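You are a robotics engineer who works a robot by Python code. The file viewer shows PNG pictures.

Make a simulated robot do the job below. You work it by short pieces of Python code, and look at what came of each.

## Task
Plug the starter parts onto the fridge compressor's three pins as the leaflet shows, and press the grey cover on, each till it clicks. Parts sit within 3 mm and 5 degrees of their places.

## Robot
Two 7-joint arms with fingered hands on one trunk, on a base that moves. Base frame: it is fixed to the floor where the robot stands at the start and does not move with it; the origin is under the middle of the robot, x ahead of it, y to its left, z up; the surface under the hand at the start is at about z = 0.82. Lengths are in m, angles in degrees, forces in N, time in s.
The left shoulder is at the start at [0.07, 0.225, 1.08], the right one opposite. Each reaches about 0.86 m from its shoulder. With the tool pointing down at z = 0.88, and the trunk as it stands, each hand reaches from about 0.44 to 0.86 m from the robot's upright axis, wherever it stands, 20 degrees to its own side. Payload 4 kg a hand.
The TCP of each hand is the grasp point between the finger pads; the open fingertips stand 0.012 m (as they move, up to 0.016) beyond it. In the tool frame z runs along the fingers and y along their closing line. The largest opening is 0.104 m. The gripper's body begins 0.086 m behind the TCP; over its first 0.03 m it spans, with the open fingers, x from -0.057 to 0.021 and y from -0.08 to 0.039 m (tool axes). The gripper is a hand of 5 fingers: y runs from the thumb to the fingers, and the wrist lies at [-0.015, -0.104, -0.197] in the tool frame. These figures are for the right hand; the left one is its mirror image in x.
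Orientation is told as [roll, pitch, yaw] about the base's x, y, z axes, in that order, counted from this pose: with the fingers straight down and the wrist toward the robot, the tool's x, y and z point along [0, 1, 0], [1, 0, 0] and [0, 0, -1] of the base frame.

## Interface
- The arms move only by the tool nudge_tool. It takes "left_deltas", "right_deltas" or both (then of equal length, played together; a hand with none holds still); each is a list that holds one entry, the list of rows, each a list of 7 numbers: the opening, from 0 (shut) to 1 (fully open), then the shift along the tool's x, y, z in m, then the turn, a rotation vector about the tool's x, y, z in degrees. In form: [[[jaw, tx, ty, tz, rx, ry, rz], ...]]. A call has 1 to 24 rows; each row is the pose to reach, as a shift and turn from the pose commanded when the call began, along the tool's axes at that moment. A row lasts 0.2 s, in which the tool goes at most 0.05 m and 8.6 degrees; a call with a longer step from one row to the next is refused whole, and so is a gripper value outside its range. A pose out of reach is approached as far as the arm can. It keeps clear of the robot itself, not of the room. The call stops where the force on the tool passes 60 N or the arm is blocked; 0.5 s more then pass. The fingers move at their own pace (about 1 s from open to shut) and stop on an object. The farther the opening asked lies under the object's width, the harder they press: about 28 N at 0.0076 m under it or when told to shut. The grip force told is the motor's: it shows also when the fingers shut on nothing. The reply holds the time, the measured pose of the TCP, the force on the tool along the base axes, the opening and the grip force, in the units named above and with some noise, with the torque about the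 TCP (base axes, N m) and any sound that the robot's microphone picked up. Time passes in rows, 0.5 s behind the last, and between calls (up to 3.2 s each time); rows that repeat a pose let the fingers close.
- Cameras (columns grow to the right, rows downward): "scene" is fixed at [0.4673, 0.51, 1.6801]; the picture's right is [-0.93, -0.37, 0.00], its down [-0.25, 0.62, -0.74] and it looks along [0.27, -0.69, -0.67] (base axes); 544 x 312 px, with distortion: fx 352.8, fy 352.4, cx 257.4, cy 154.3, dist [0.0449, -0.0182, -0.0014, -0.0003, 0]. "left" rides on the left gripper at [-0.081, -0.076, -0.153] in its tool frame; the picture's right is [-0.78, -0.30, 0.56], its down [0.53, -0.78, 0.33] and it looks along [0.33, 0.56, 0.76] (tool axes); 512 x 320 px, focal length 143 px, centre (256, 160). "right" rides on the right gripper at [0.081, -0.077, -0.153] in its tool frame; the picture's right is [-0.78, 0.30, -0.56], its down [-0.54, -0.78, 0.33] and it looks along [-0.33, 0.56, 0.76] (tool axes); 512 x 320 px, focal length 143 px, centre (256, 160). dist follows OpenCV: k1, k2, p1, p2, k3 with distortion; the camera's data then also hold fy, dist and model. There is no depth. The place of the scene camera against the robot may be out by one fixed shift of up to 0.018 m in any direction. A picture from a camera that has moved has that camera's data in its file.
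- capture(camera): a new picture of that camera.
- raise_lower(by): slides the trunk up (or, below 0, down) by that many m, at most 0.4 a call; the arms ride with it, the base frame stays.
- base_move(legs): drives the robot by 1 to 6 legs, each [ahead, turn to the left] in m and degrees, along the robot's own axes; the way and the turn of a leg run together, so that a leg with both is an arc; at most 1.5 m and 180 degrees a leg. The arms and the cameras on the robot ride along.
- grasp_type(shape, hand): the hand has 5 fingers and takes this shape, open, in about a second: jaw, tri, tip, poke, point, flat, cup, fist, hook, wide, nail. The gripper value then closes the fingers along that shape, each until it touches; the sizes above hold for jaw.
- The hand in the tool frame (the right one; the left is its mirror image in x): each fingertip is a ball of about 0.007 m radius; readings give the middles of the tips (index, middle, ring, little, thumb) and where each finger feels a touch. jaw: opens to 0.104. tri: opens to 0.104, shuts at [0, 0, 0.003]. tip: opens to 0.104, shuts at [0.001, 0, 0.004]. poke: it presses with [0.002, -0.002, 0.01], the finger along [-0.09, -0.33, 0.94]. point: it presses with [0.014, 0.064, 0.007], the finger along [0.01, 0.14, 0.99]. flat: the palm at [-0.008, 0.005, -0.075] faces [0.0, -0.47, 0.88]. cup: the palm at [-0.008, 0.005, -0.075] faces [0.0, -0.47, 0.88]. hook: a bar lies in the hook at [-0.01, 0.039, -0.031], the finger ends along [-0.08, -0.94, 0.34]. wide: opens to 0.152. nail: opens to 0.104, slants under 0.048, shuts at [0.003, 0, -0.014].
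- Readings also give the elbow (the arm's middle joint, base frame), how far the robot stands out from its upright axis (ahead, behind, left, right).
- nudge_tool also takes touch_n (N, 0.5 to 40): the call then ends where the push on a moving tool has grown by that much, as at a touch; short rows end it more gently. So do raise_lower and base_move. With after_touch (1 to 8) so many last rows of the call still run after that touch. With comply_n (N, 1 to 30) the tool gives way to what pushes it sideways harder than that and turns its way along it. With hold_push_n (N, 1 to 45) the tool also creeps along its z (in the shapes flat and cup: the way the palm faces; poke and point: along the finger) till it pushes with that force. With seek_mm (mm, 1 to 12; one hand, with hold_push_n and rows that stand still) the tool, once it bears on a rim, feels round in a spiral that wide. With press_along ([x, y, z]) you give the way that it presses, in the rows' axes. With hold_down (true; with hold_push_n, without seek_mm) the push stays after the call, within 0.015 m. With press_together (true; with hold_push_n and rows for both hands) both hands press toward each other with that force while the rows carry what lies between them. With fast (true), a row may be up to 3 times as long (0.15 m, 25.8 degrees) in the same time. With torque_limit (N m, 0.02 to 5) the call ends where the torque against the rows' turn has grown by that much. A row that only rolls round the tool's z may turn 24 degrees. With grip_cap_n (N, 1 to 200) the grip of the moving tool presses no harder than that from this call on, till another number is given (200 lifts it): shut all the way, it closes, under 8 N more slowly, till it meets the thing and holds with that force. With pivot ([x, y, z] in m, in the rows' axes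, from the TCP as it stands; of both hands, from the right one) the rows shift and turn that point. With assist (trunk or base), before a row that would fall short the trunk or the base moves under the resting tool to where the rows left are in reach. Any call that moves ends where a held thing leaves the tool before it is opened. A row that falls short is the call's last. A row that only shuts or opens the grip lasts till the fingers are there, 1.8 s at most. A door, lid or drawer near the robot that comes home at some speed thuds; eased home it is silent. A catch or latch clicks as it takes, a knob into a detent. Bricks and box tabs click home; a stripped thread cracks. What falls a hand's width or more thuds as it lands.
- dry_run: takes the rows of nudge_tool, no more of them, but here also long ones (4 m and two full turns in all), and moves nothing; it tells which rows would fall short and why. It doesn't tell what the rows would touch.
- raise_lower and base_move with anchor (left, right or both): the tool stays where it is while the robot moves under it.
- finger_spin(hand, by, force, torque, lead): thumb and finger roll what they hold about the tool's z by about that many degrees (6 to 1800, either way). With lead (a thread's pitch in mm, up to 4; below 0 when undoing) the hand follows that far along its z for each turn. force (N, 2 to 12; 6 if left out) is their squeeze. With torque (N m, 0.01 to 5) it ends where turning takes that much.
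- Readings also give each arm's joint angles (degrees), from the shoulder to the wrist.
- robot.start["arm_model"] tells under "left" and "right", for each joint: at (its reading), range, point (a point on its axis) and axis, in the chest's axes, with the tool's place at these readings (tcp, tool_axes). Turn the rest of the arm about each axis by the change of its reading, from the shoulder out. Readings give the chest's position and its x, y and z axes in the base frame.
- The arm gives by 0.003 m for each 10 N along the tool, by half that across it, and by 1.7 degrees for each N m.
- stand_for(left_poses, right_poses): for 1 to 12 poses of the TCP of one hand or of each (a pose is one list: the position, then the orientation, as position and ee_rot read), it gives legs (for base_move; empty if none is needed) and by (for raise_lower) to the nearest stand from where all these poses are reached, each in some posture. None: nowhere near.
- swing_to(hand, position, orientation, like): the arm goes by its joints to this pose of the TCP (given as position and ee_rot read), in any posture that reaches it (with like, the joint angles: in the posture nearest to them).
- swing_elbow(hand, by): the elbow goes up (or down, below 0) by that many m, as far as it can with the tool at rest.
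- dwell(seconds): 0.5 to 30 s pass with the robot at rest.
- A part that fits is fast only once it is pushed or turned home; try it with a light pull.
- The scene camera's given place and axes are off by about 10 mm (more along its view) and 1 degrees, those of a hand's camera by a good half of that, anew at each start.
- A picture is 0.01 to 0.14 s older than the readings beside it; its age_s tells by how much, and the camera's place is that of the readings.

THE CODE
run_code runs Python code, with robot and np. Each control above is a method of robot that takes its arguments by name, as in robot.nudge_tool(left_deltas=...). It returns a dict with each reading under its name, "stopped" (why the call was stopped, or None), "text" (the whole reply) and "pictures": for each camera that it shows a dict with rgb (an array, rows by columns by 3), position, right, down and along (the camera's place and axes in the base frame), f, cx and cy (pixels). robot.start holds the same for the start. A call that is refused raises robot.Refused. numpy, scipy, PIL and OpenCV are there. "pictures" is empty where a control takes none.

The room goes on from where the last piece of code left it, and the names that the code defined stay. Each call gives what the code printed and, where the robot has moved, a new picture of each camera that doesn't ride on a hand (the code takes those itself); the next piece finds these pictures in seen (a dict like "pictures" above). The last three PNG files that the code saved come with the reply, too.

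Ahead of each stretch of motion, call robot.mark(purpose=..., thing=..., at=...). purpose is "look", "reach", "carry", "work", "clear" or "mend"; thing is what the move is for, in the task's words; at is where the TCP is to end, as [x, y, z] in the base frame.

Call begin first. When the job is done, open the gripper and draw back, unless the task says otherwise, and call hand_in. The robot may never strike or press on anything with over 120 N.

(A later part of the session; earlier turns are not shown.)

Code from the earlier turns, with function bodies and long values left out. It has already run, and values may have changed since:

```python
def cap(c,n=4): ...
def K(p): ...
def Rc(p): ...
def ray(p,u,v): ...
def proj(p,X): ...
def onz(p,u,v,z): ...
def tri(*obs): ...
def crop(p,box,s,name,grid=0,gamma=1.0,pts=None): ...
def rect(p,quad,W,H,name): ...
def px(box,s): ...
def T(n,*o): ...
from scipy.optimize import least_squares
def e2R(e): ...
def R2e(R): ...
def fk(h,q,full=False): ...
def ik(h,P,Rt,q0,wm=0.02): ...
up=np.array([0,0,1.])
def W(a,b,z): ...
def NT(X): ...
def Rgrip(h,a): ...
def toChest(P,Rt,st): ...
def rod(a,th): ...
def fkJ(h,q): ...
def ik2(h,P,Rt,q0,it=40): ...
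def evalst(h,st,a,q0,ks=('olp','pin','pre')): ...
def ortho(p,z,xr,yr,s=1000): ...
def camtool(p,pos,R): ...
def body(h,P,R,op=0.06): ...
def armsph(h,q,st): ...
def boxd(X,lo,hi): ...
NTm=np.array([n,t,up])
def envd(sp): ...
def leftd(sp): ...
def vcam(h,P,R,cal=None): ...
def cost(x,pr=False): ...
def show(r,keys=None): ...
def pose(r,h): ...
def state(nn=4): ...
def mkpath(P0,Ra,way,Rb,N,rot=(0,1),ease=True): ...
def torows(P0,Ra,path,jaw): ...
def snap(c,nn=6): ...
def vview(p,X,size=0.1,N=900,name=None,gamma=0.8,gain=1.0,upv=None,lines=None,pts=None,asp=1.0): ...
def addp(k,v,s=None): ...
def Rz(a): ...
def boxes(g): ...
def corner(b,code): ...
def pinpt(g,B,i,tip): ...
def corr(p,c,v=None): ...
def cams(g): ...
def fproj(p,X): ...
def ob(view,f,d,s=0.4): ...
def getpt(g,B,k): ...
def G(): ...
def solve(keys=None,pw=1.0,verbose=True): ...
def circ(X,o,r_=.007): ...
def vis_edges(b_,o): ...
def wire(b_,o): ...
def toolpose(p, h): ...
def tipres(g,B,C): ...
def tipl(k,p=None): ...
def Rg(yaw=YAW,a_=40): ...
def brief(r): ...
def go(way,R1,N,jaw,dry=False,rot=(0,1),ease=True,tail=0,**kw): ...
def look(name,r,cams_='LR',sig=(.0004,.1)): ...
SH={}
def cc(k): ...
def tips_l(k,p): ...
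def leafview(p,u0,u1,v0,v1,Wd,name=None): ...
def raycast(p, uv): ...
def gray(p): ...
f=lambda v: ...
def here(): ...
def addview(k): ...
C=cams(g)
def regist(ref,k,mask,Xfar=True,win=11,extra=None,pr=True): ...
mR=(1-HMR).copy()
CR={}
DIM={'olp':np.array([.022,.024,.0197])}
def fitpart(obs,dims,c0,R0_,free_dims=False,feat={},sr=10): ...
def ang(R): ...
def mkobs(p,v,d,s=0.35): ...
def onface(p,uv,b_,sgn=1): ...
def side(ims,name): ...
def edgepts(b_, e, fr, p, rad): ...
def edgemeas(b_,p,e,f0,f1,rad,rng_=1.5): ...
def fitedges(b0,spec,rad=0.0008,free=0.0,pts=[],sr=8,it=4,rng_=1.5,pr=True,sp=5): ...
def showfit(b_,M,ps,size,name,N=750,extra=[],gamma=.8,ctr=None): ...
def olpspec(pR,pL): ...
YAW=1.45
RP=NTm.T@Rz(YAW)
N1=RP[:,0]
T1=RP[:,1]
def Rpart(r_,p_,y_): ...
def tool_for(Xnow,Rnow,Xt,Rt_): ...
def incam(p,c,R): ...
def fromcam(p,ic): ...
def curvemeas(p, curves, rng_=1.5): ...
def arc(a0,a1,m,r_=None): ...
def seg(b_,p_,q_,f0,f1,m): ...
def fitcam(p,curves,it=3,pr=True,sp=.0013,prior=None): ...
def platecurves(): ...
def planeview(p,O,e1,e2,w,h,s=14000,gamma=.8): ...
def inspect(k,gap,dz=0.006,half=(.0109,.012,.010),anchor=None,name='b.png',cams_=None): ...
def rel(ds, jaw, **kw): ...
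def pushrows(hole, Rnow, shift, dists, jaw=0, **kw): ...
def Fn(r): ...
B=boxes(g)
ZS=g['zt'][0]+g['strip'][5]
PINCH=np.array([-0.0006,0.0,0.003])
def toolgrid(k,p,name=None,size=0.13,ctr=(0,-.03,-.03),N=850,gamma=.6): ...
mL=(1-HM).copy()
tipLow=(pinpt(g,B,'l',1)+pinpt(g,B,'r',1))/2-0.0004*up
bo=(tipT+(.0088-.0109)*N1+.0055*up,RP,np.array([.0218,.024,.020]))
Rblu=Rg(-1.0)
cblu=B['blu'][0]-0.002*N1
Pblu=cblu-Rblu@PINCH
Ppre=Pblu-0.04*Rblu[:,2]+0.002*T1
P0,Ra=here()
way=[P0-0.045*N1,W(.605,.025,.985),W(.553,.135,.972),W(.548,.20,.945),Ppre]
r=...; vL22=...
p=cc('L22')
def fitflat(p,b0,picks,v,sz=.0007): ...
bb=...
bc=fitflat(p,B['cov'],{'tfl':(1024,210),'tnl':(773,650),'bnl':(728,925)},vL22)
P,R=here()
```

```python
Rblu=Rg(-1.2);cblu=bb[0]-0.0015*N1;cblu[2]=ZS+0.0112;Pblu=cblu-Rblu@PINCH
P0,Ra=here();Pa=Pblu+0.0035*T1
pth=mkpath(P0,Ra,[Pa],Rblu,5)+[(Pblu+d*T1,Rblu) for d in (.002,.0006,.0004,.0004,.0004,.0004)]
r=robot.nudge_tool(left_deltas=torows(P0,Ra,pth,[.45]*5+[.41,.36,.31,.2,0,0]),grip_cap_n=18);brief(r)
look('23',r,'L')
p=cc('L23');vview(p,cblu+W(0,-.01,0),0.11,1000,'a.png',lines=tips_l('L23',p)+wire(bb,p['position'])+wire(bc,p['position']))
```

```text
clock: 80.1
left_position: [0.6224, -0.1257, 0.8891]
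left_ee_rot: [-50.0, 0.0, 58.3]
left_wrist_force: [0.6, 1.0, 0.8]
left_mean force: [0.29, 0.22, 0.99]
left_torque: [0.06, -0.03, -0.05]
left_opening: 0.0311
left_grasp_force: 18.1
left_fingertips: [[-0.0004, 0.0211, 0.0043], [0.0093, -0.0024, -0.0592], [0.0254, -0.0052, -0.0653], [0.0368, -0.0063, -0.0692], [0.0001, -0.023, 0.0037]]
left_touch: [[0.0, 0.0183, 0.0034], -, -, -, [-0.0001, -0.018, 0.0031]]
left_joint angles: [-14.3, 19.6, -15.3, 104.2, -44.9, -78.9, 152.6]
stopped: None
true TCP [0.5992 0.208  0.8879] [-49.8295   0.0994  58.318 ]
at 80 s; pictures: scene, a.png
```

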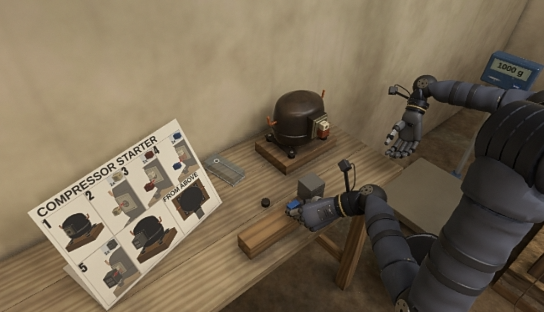

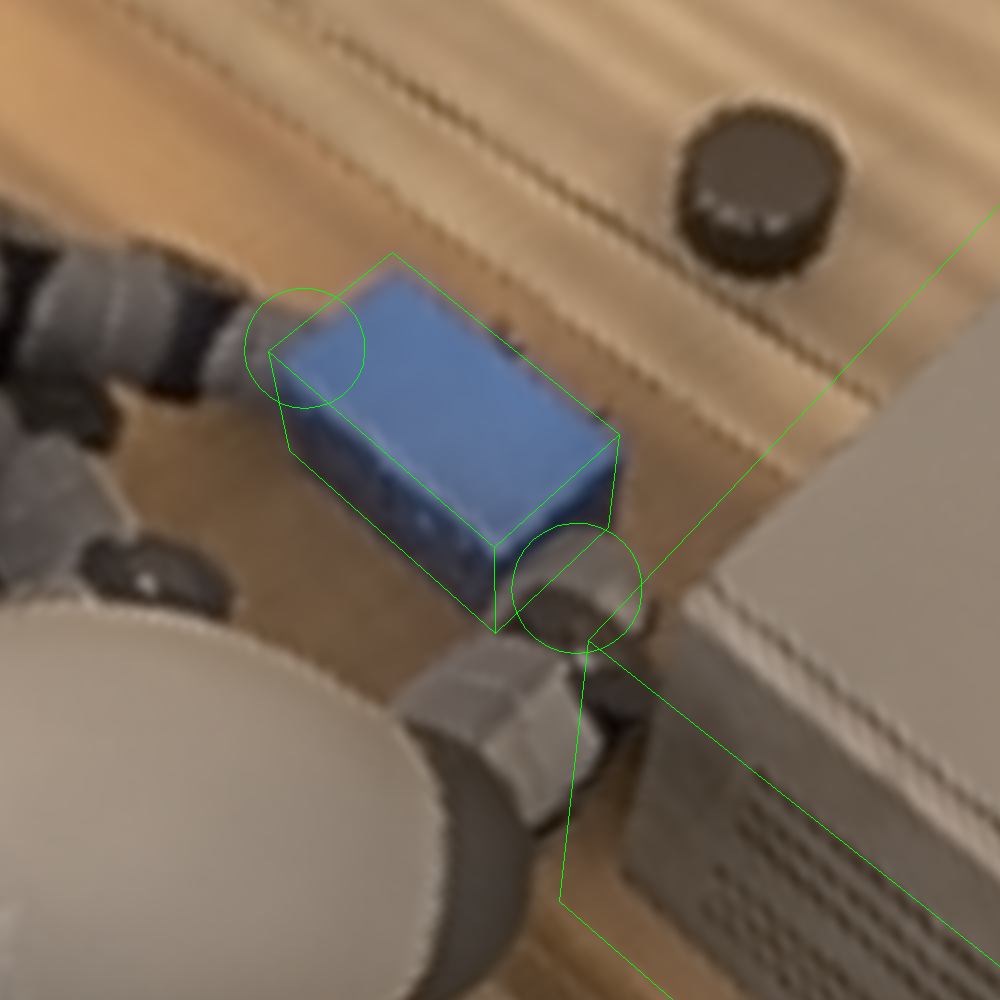

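```python
P0,_=here()
way=[P0+W(-.008,.004,.025),W(.580,.21,.965),W(.585,.15,.985),W(.59,.07,.983),W(.61,-.008,.972)]
robot.mark(purpose='carry',thing='blue capacitor to the relay',at=list(tipLow+W(-.028,0,-.005)))
r=go(way,Rg(-20),18,0,rot=(0.3,1))
look('24',r)
CR['R24']=regist(C['R2'],'R24',mR)
CR['L24']=regist(CR['L17'],'L24',mL)
P24,_=toolpose(SH['L24'],'L')
vR24=vview(CR['R24'],P24+W(.008,0,-.003),0.06,900,'a.png',gamma=0.6);vL24=vview(CR['L24'],P24+W(.004,0,-.002),0.06,900,'b.png',gamma=0.8)
br=(tipLow+(.0088-.0117)*N1-.0068*up,RP,np.array([.0234,.0338,.0236]))
p=CR['L24'];vL24p=vview(p,tipLow-.008*N1,0.08,900,'c.png',gamma=0.6,lines=wire(br,p['position'])+wire(bo,p['position']))
```

```text
clock: 84.3
left_position: [0.52, -0.3155, 0.9723]
left_ee_rot: [-50.1, -0.1, 39.2]
left_wrist_force: [-1.1, -0.4, -0.6]
left_torque: [0.02, 0.01, -0.02]
left_opening: 0.0302
left_grasp_force: 18.0
left_fingertips: [[0.0007, 0.0222, 0.0048], [0.0093, -0.0024, -0.0592], [0.0253, -0.0033, -0.0659], [0.0368, -0.0058, -0.0711], [0.0005, -0.0231, 0.0017]]
left_touch: [[0.0, 0.0185, 0.0033], -, -, -, [0.0009, -0.0182, 0.0015]]
left_joint angles: [2.4, 10.5, -37.0, 108.6, -48.1, -90.2, 137.1]
stopped: None
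true TCP [ 0.6086 -0.008   0.9736] [-50.0099  -0.0852  39.1752]
reg R24 135 [-0.2358 -1.4297  0.4279] [-0.0174 -0.081  -0.0788] 0.046881860748712256
reg L24 311 [-0.5197 -1.4418  0.7367] [-0.0284 -0.0595 -0.0765] 0.08149623775875625
at 84 s; pictures: scene, a.png, b.png, c.png
```

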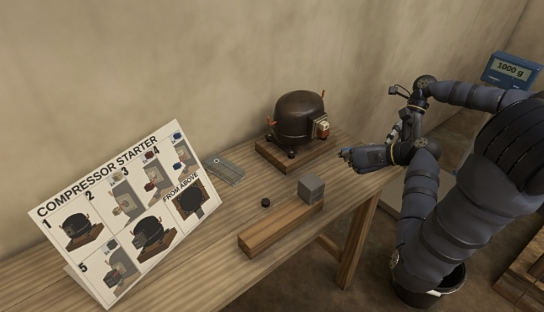

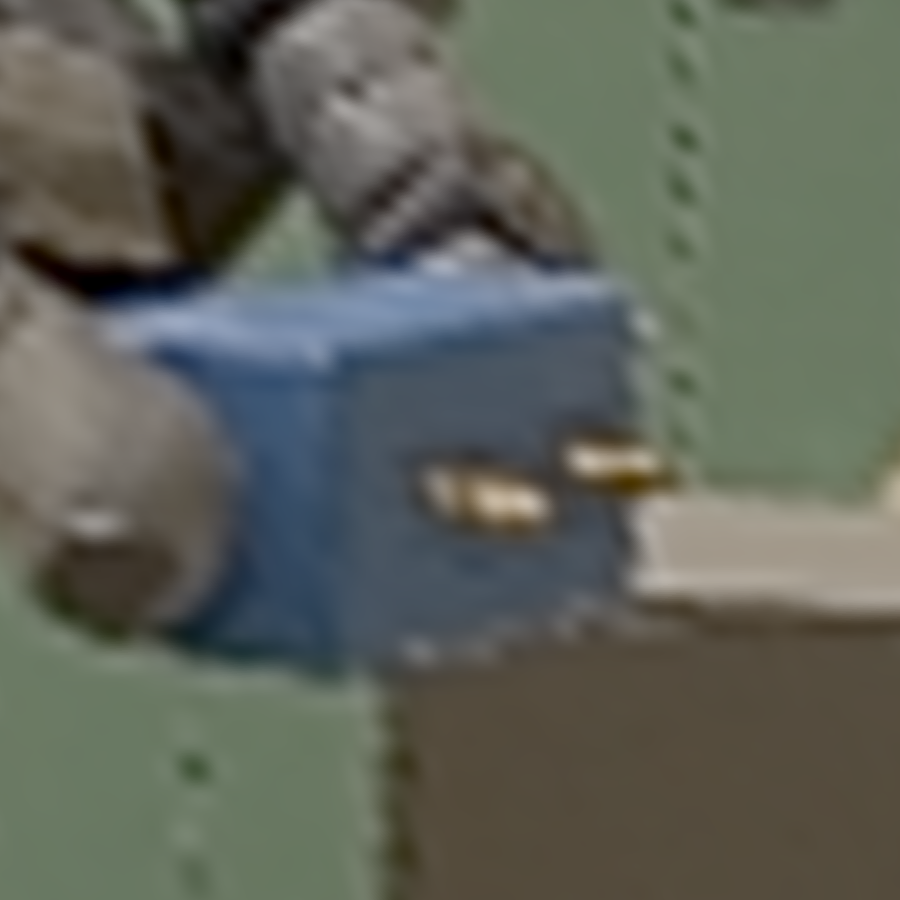

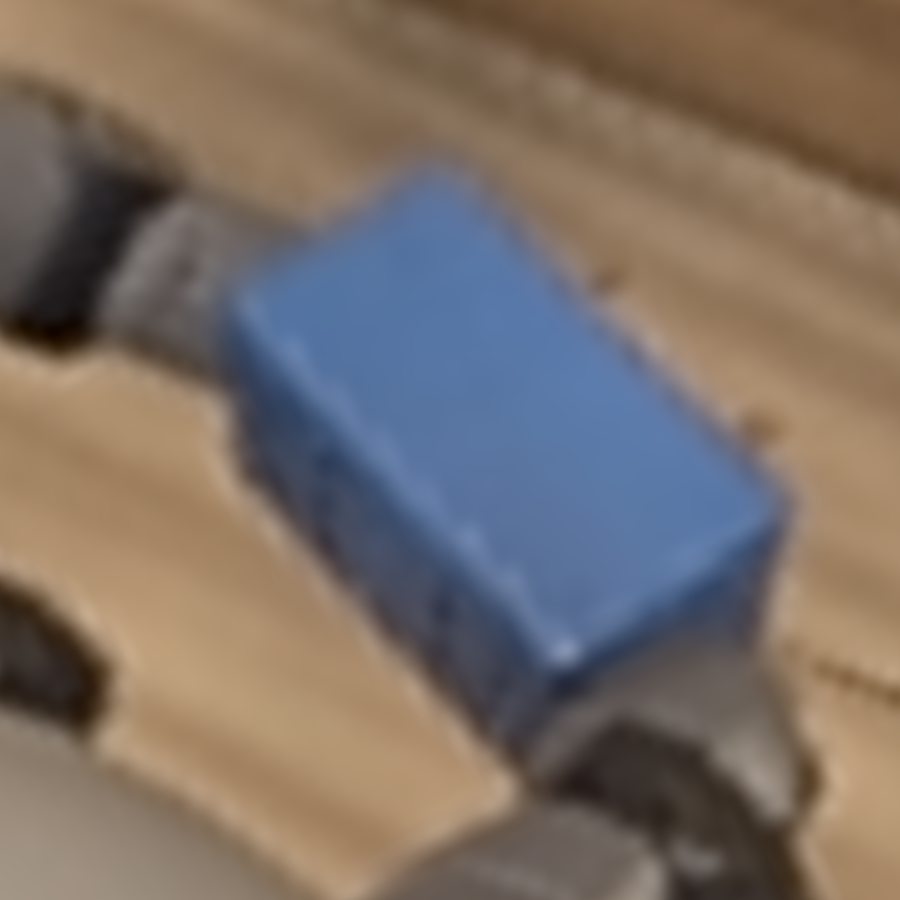

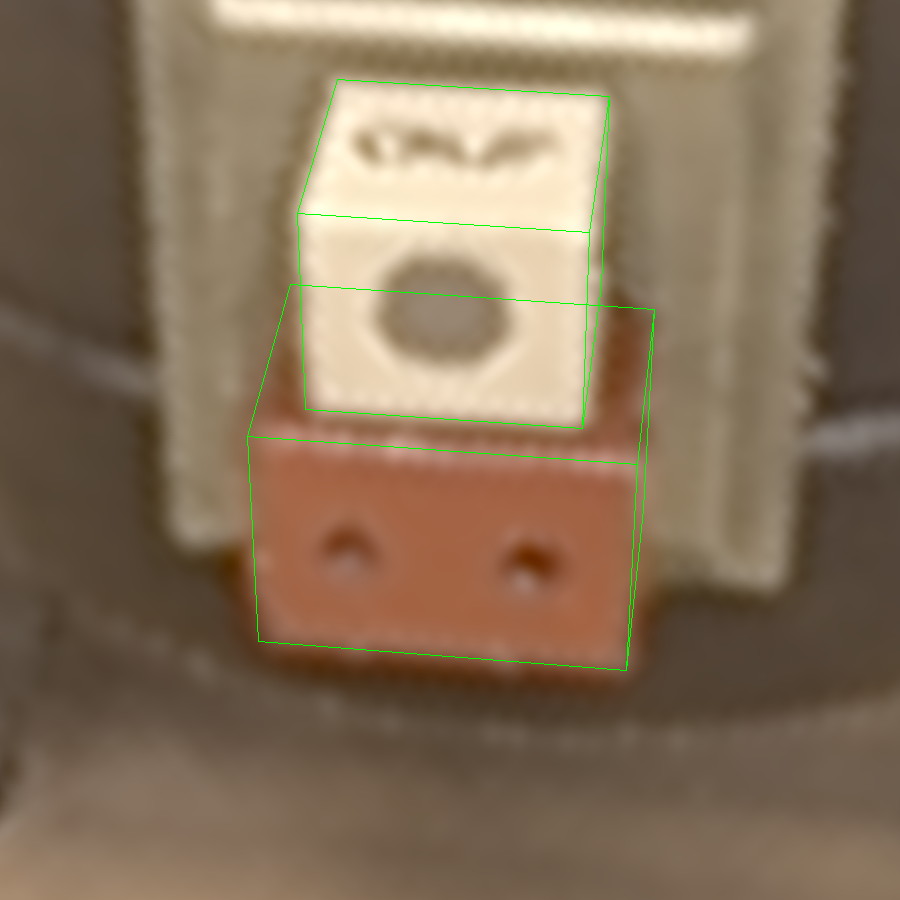

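```python
DIM['blu']=np.array([.019,.0355,.0212])
feat={'pr0':np.array([.0095,-.008,0]),'pr1':np.array([.0185,-.008,0]),'pl0':np.array([.0095,.008,0]),'pl1':np.array([.0185,.008,0])}
obs=mkobs(CR['R24'],vR24,{'tfr':(335,360),'tfl':(635,290),'bfl':(638,600),'bfr':(338,682)},.4)+mkobs(CR['L24'],vL24,{'tfl':(433,148),'tfr':(799,503),'tnr':(566,674),'tnl':(220,298),'bnl':(240,462)},.4)
b24=fitpart(obs,DIM['blu'],P24+W(.004,0,-.003),NTm.T@Rz(-20),True)
for nm,a_,b_ in [('r',(553,512),(775,420)),('l',(680,478),(618,272))]:
    X,e=tri((CR['R24'],*vR24['back'](*a_)),(CR['L24'],*vL24['back'](*b_)));print(nm,b24[1].T@(X-b24[0]),e)
print([onface(CR['R24'],vR24['back'](*q),b24) for q in [(425,485),(567,455)]])
obs+=mkobs(CR['R24'],vR24,{'pr0':(425,485),'pr1':(553,512),'pl0':(567,455),'pl1':(680,478)},.35)
b24=fitpart(obs,DIM['blu'],P24+W(.004,0,-.003),NTm.T@Rz(-20),True,feat)
print('relay holes',[onface(CR['L24'],vL24p['back'](*q),br,-1) for q in [(349,550),(531,567)]])
showfit(b24,[],[CR['R24'],CR['L24']],0.06,'a.png',N=800,extra=[b24[0]+np.array([feat[k+'0'],feat[k+'1']])@b24[1].T for k in('pr','pl')])
hl=[circ(br[0]+RP@np.array([-.0117,s*.008,0]),br[0]-N1,.0015) for s in(-1,1)]
showfit(br,[],[CR['R24'],CR['L24']],0.05,'b.png',N=800,extra=hl,gamma=.55)
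```

```text
centre [ 0.6128 -0.0114  0.9698] roll,pitch(nose down +),yaw [  0.59   0.03 -21.19] dims [0.0186 0.0353 0.0211] sd [0.31 0.29 0.36 1.26 0.92 0.68] res 1.27
r [ 0.0184 -0.0077 -0.0003] [0.0003, 0.0003]
l [ 0.018   0.0082 -0.0003] [0.0001, 0.0001]
[array([ 0.0093, -0.0082,  0.0008]), array([0.0093, 0.0082, 0.0006])]
centre [ 0.6127 -0.0114  0.9699] roll,pitch(nose down +),yaw [  0.54   0.22 -21.1 ] dims [0.0186 0.0353 0.0211] sd [0.23 0.27 0.29 1.04 0.79 0.66] res 1.53
relay holes [array([-0.0117,  0.0083, -0.0001]), array([-0.0117, -0.008 , -0.0005])]
at 84 s; pictures: a.png, b.png
```

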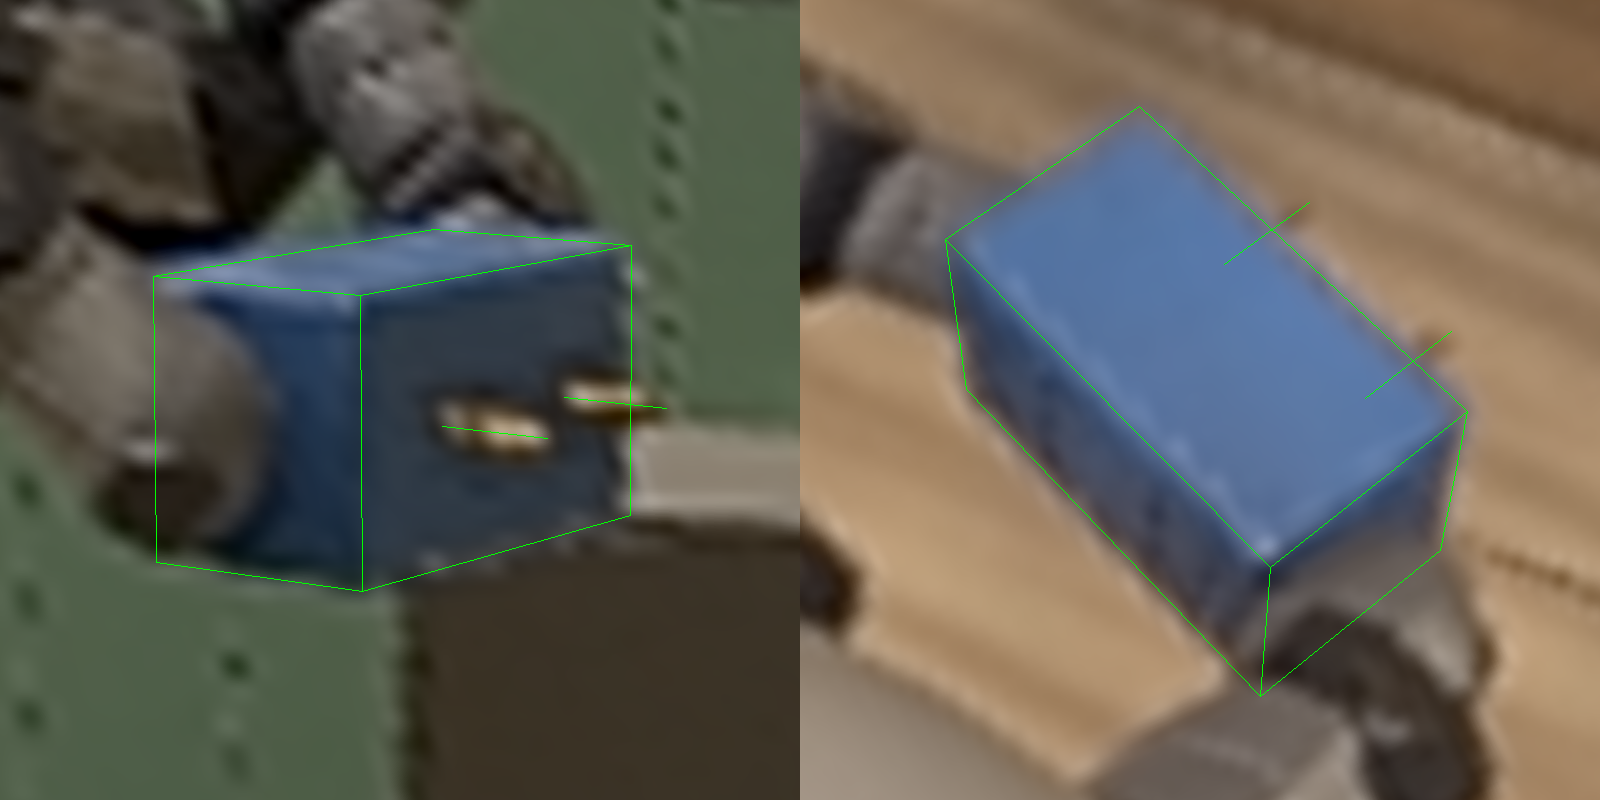

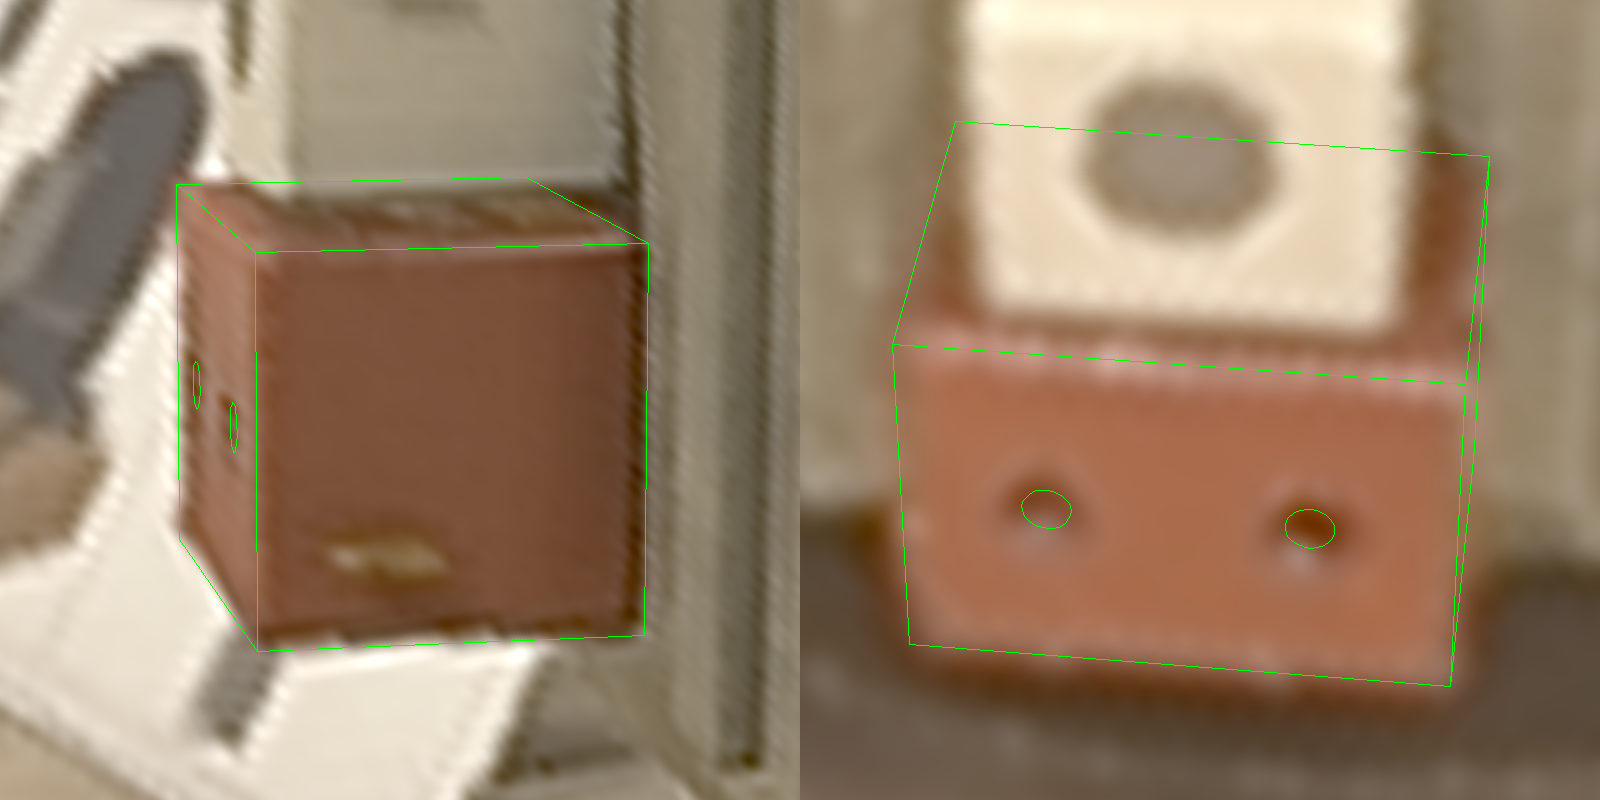

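```python
HF=br[0]-0.0119*N1-0.0001*up   # middle between the relay's holes
tips24=b24[0]+b24[1]@np.array([.0183,0,0])
Pt,Rt=tool_for(tips24,b24[1],HF-0.0035*N1,RP);print(NT(Pt),R2e(Rt))
r=go([Pt-0.025*N1+0.001*T1,Pt],Rt,9,0,rot=(0,0.7))
look('25',r)
inspect('25',.0035+.009,dz=0,half=(.0093,.0177,.0106),anchor=HF)
p=CR['L25'];b25=(HF-(.0035+.0183)*N1,RP,b24[2])
prl=lambda b_:[b_[0]+np.array([feat[k+'0'],feat[k+'1']])@b_[1].T for k in('pr','pl')]
showfit(b25,[],[CR['R25'],p],0.08,'a.png',N=850,extra=prl(b25)+hl+wire(br,p['position'])+wire(bo,p['position']),ctr=HF-.006*N1,gamma=.65)
```

```text
[ 0.6912 -0.0268  0.9716] [-50.2194   0.4575  61.726 ]
clock: 86.6
left_position: [0.5838, -0.3744, 0.9713]
left_ee_rot: [-50.5, 0.4, 61.9]
left_wrist_force: [-0.5, 0.1, -0.2]
left_torque: [0.0, 0.0, -0.03]
left_opening: 0.0302
left_grasp_force: 17.6
left_fingertips: [[0.0007, 0.0222, 0.0048], [0.0093, -0.0024, -0.0592], [0.0253, -0.0033, -0.0659], [0.0368, -0.0058, -0.0711], [0.0005, -0.0231, 0.0017]]
left_touch: [[0.0019, 0.0181, 0.0043], -, -, -, [0.0006, -0.0179, 0.0023]]
left_joint angles: [22.4, -2.2, -33.2, 78.3, -49.5, -100.9, 150.7]
stopped: None
true TCP [ 0.6916 -0.0264  0.9715] [-50.422    0.4287  61.77  ]
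reg R25 98 [-0.2958 -1.5318  0.3983] [-0.0016 -0.0694 -0.0673] 0.056996052222046956
at 87 s; pictures: scene, b.png, a.png
```

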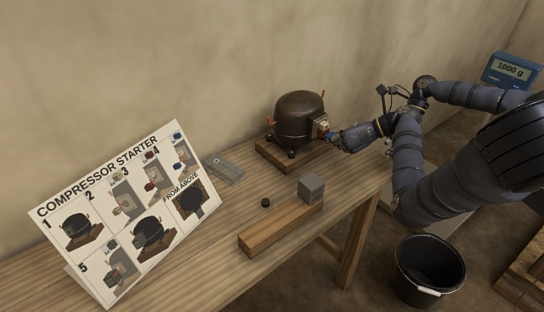

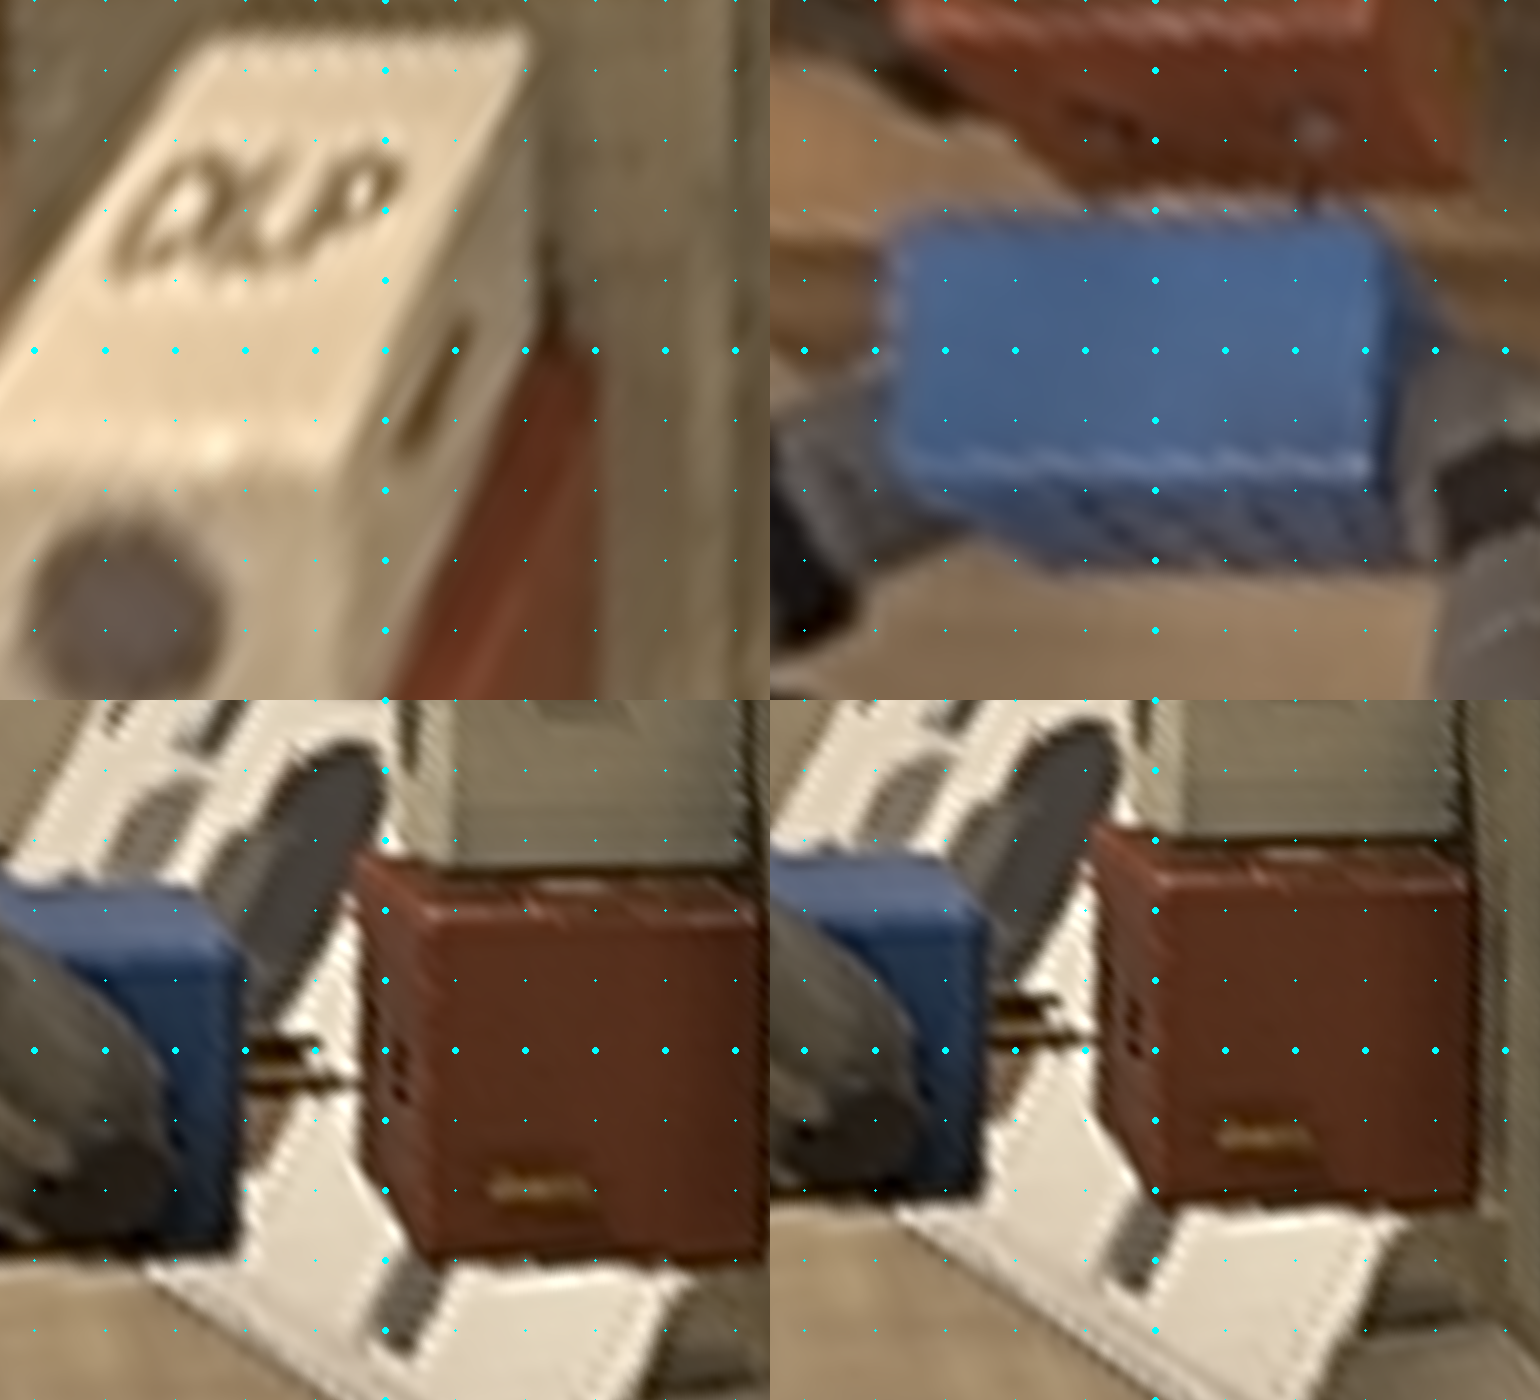

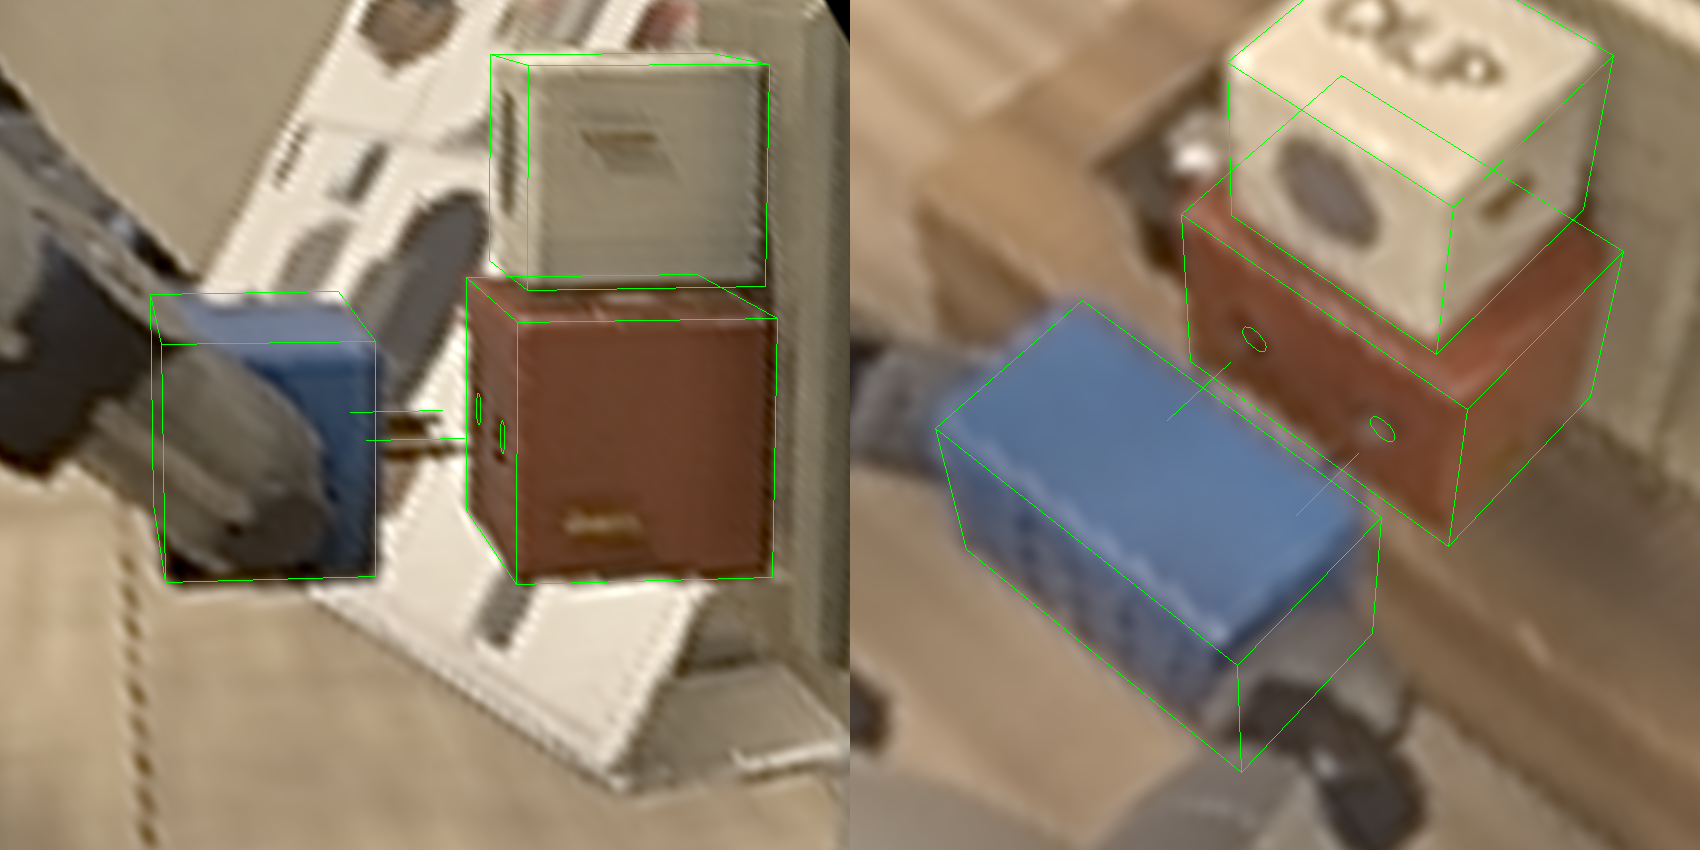

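```python
robot.mark(purpose='work',thing='blue capacitor onto the relay',at=list(here()[0]+0.012*N1+.0009*up))
hole=here()[0]+W(.02,0,-.002)
r=pushrows(hole,Rpart(0.3,0,YAW),(0,-.0008,.0009),[.0005,.0015,.003,.0045,.006,.008,.010,.012,.014,.016,.018,.0195,.0195,.0195],touch_n=13)
look('26',r);inspect('26',0,dz=0,half=(.0093,.0177,.0106),anchor=HF)
```

```text
pos [ 0.7042 -0.045   0.9705] F [-11.5   0.4  -1.3] T [0.02 0.06 0.05] open 0.0303 18.2 heard snap stopped None
true TCP [ 0.7062 -0.028   0.9719] [-49.9515   0.7845  61.9856]
reg R26 77 [-1.0557  1.8189 -1.6318] [-0.123   0.0088 -0.0306] 0.17210443714320434
at 90 s; pictures: scene, b.png
```

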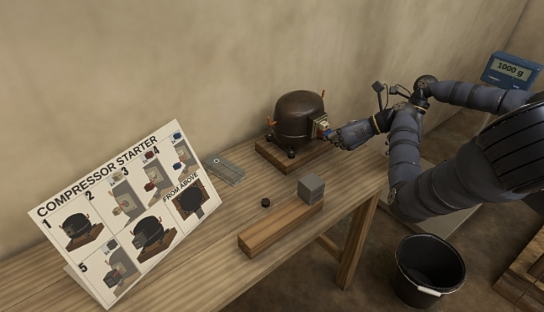

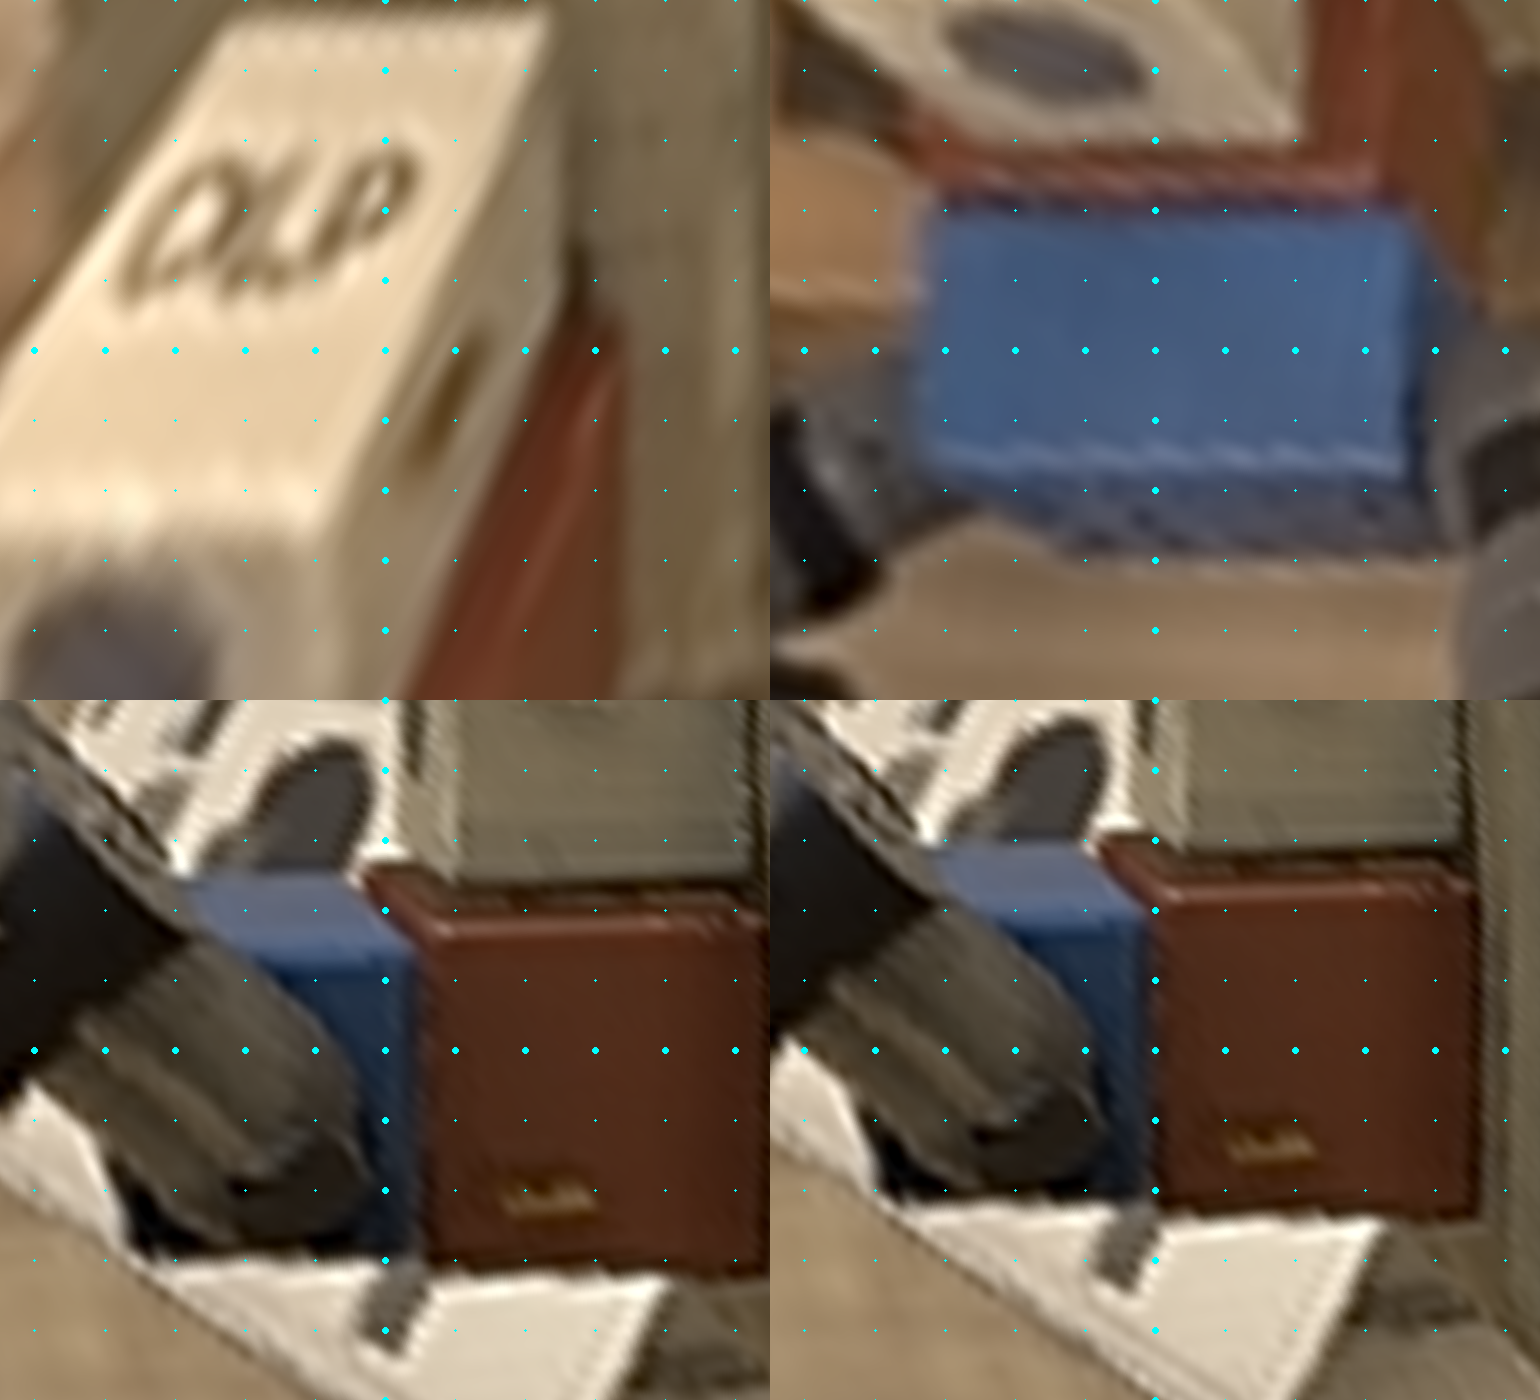

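```python
r=rel([(-.003,0,-.0003),(-.006,-.0001,-.0007)]+[(-.0085,-.0002,-.001)]*3,0)
F=Fn(r);d=np.clip((1.7-F[0])/1.8,0,2.6)*1e-3;print(d)
if d>0.0003 and r.get('heard') is None:
    s_=(-d,np.clip(F[1],-2,2)*0.35e-3,np.clip(F[2],-2,2)*0.35e-3);r=rel([s_]*4,0)
look('27',r);inspect('27',0,dz=0,half=(.0093,.0177,.0106),anchor=HF)
```

```text
pos [ 0.7027 -0.0456  0.9717] F [ 1.7  0.5 -0.4] T [ 0.08 -0.05  0.  ] open 0.0303 18.0 heard None stopped None
1.9002444410857434e-05
true TCP [ 0.7027 -0.0285  0.9717] [-50.0992   0.7484  61.7845]
reg R27 92 [-1.3769 -0.6152  0.8333] [ 0.0143  0.0379 -0.0188] 0.07350302684844223
at 91 s; pictures: scene, b.png
```

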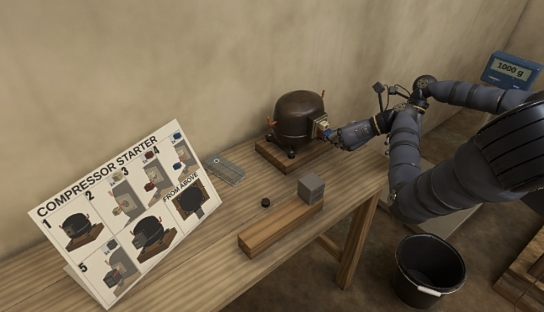

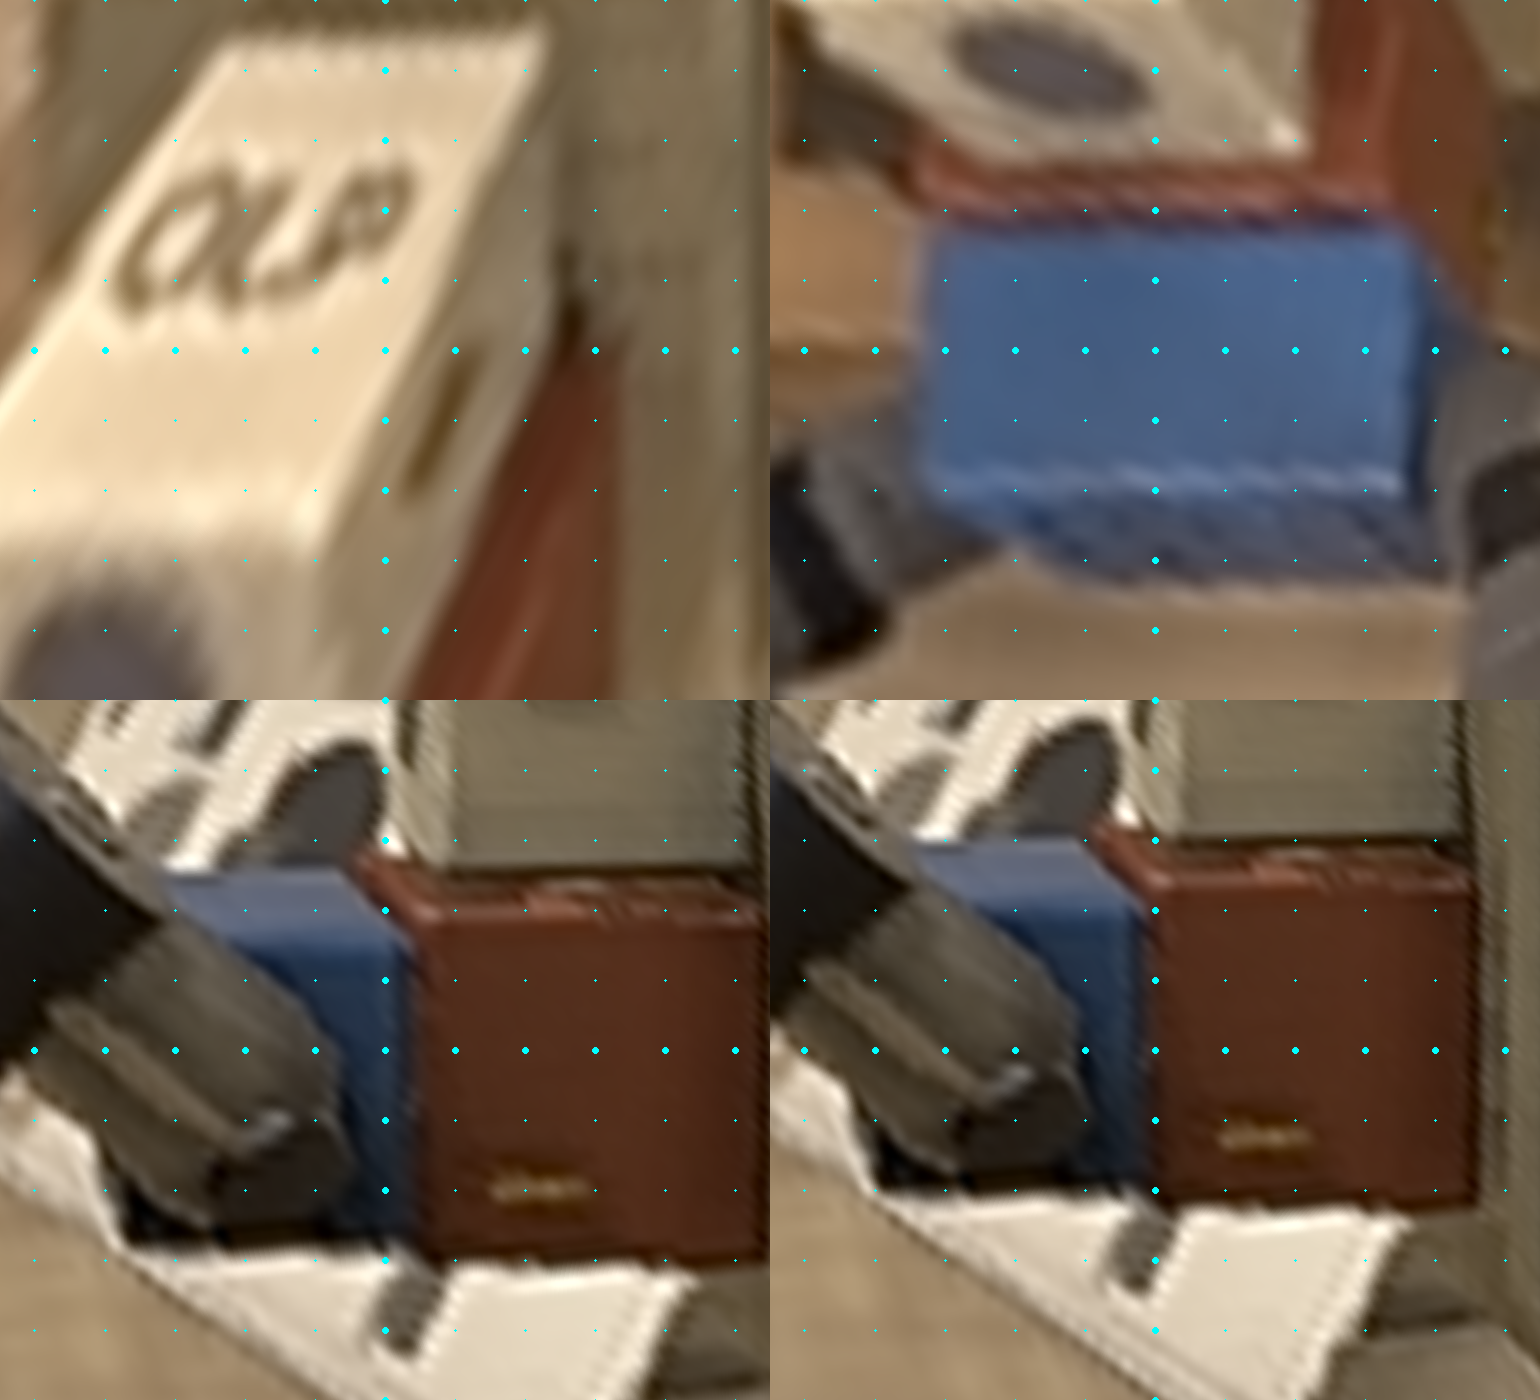

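```python
P0,Ra=here()
robot.mark(purpose='clear',thing='blue capacitor',at=list(P0-0.04*N1))
r=rel([(.001,0,0)]*3,[.29,.39,.5])
Rcov=Rg(-1.0);Pcov=W(.604,.135,.912);Ppre=Pcov-0.072*Rcov[:,2]
P0,Ra=here()
way=[P0-0.04*N1,W(.595,.025,.975),W(.555,.09,.968),Ppre]
robot.mark(purpose='reach',thing='grey cover',at=list(Pcov))
if r.get('heard') is None:
    r=go(way,Rcov,13,np.r_[np.full(4,.5),np.linspace(.55,.95,9)],rot=(0.15,0.9))
    r=robot.grasp_type(shape='tri',hand='left');brief(r)
    look('28',r)
    p=cc('L28');vL28=vview(p,W(.605,.135,.912),0.14,1200,'a.png',lines=tips_l('L28',p)+wire(B['strip'],p['position']))
    CR['R28']=regist(C['R2'],'R28',mR)
    bbl=(HF-.0093*N1,RP,b24[2]);q=CR['R28']
    vview(q,tipLow-.01*N1,0.09,1000,'b.png',gamma=.65,lines=wire(bbl,q['position'])+wire(br,q['position'])+wire(bo,q['position']))
    vR28=vview(q,W(.61,.135,.908),0.11,900,'c.png',gamma=.65)
```

```text
pos [ 0.702  -0.046   0.9711] F [ 0.   0.4 -0.3] T [-0.03 -0.01 -0.02] open 0.0506 0.1 heard None stopped None
clock: 95.5
left_position: [0.5448, -0.1627, 0.9574]
left_ee_rot: [-50.3, 0.1, 58.5]
left_wrist_force: [-0.1, -0.1, -0.8]
left_torque: [-0.02, -0.01, -0.03]
left_opening: 0.0941
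left_grasp_force: 0.2
left_fingertips: [[-0.0005, 0.0537, 0.0036], [0.0093, -0.0038, -0.0472], [0.0248, -0.0064, -0.0567], [0.0357, -0.0091, -0.0616], [0.0002, -0.0575, 0.0024]]
left_joint angles: [-14.3, 15.3, -25.6, 118.7, -52.6, -95.4, 146.3]
stopped: None
clock: 96.4
left_position: [0.5444, -0.1631, 0.9574]
left_ee_rot: [-50.3, 0.0, 58.5]
left_wrist_force: [-0.7, 0.0, -1.1]
left_torque: [0.01, -0.01, 0.03]
left_opening: 0.094
left_grasp_force: 0.1
left_fingertips: [[-0.0078, 0.0588, 0.0032], [0.0087, 0.0537, 0.0039], [0.0248, -0.0064, -0.0567], [0.0357, -0.0091, -0.0616], [0.0003, -0.0596, 0.0009]]
left_joint angles: [-14.2, 15.2, -25.6, 118.6, -52.6, -95.5, 146.2]
stopped: None
true TCP [0.5511 0.1347 0.9577] [-50.4258   0.09    58.3253]
reg R28 120 [-1.0829  0.2583  0.8027] [-0.0279 -0.0202 -0.0322] 0.043063849962763356
at 104 s; pictures: scene, a.png, b.png, c.png
```

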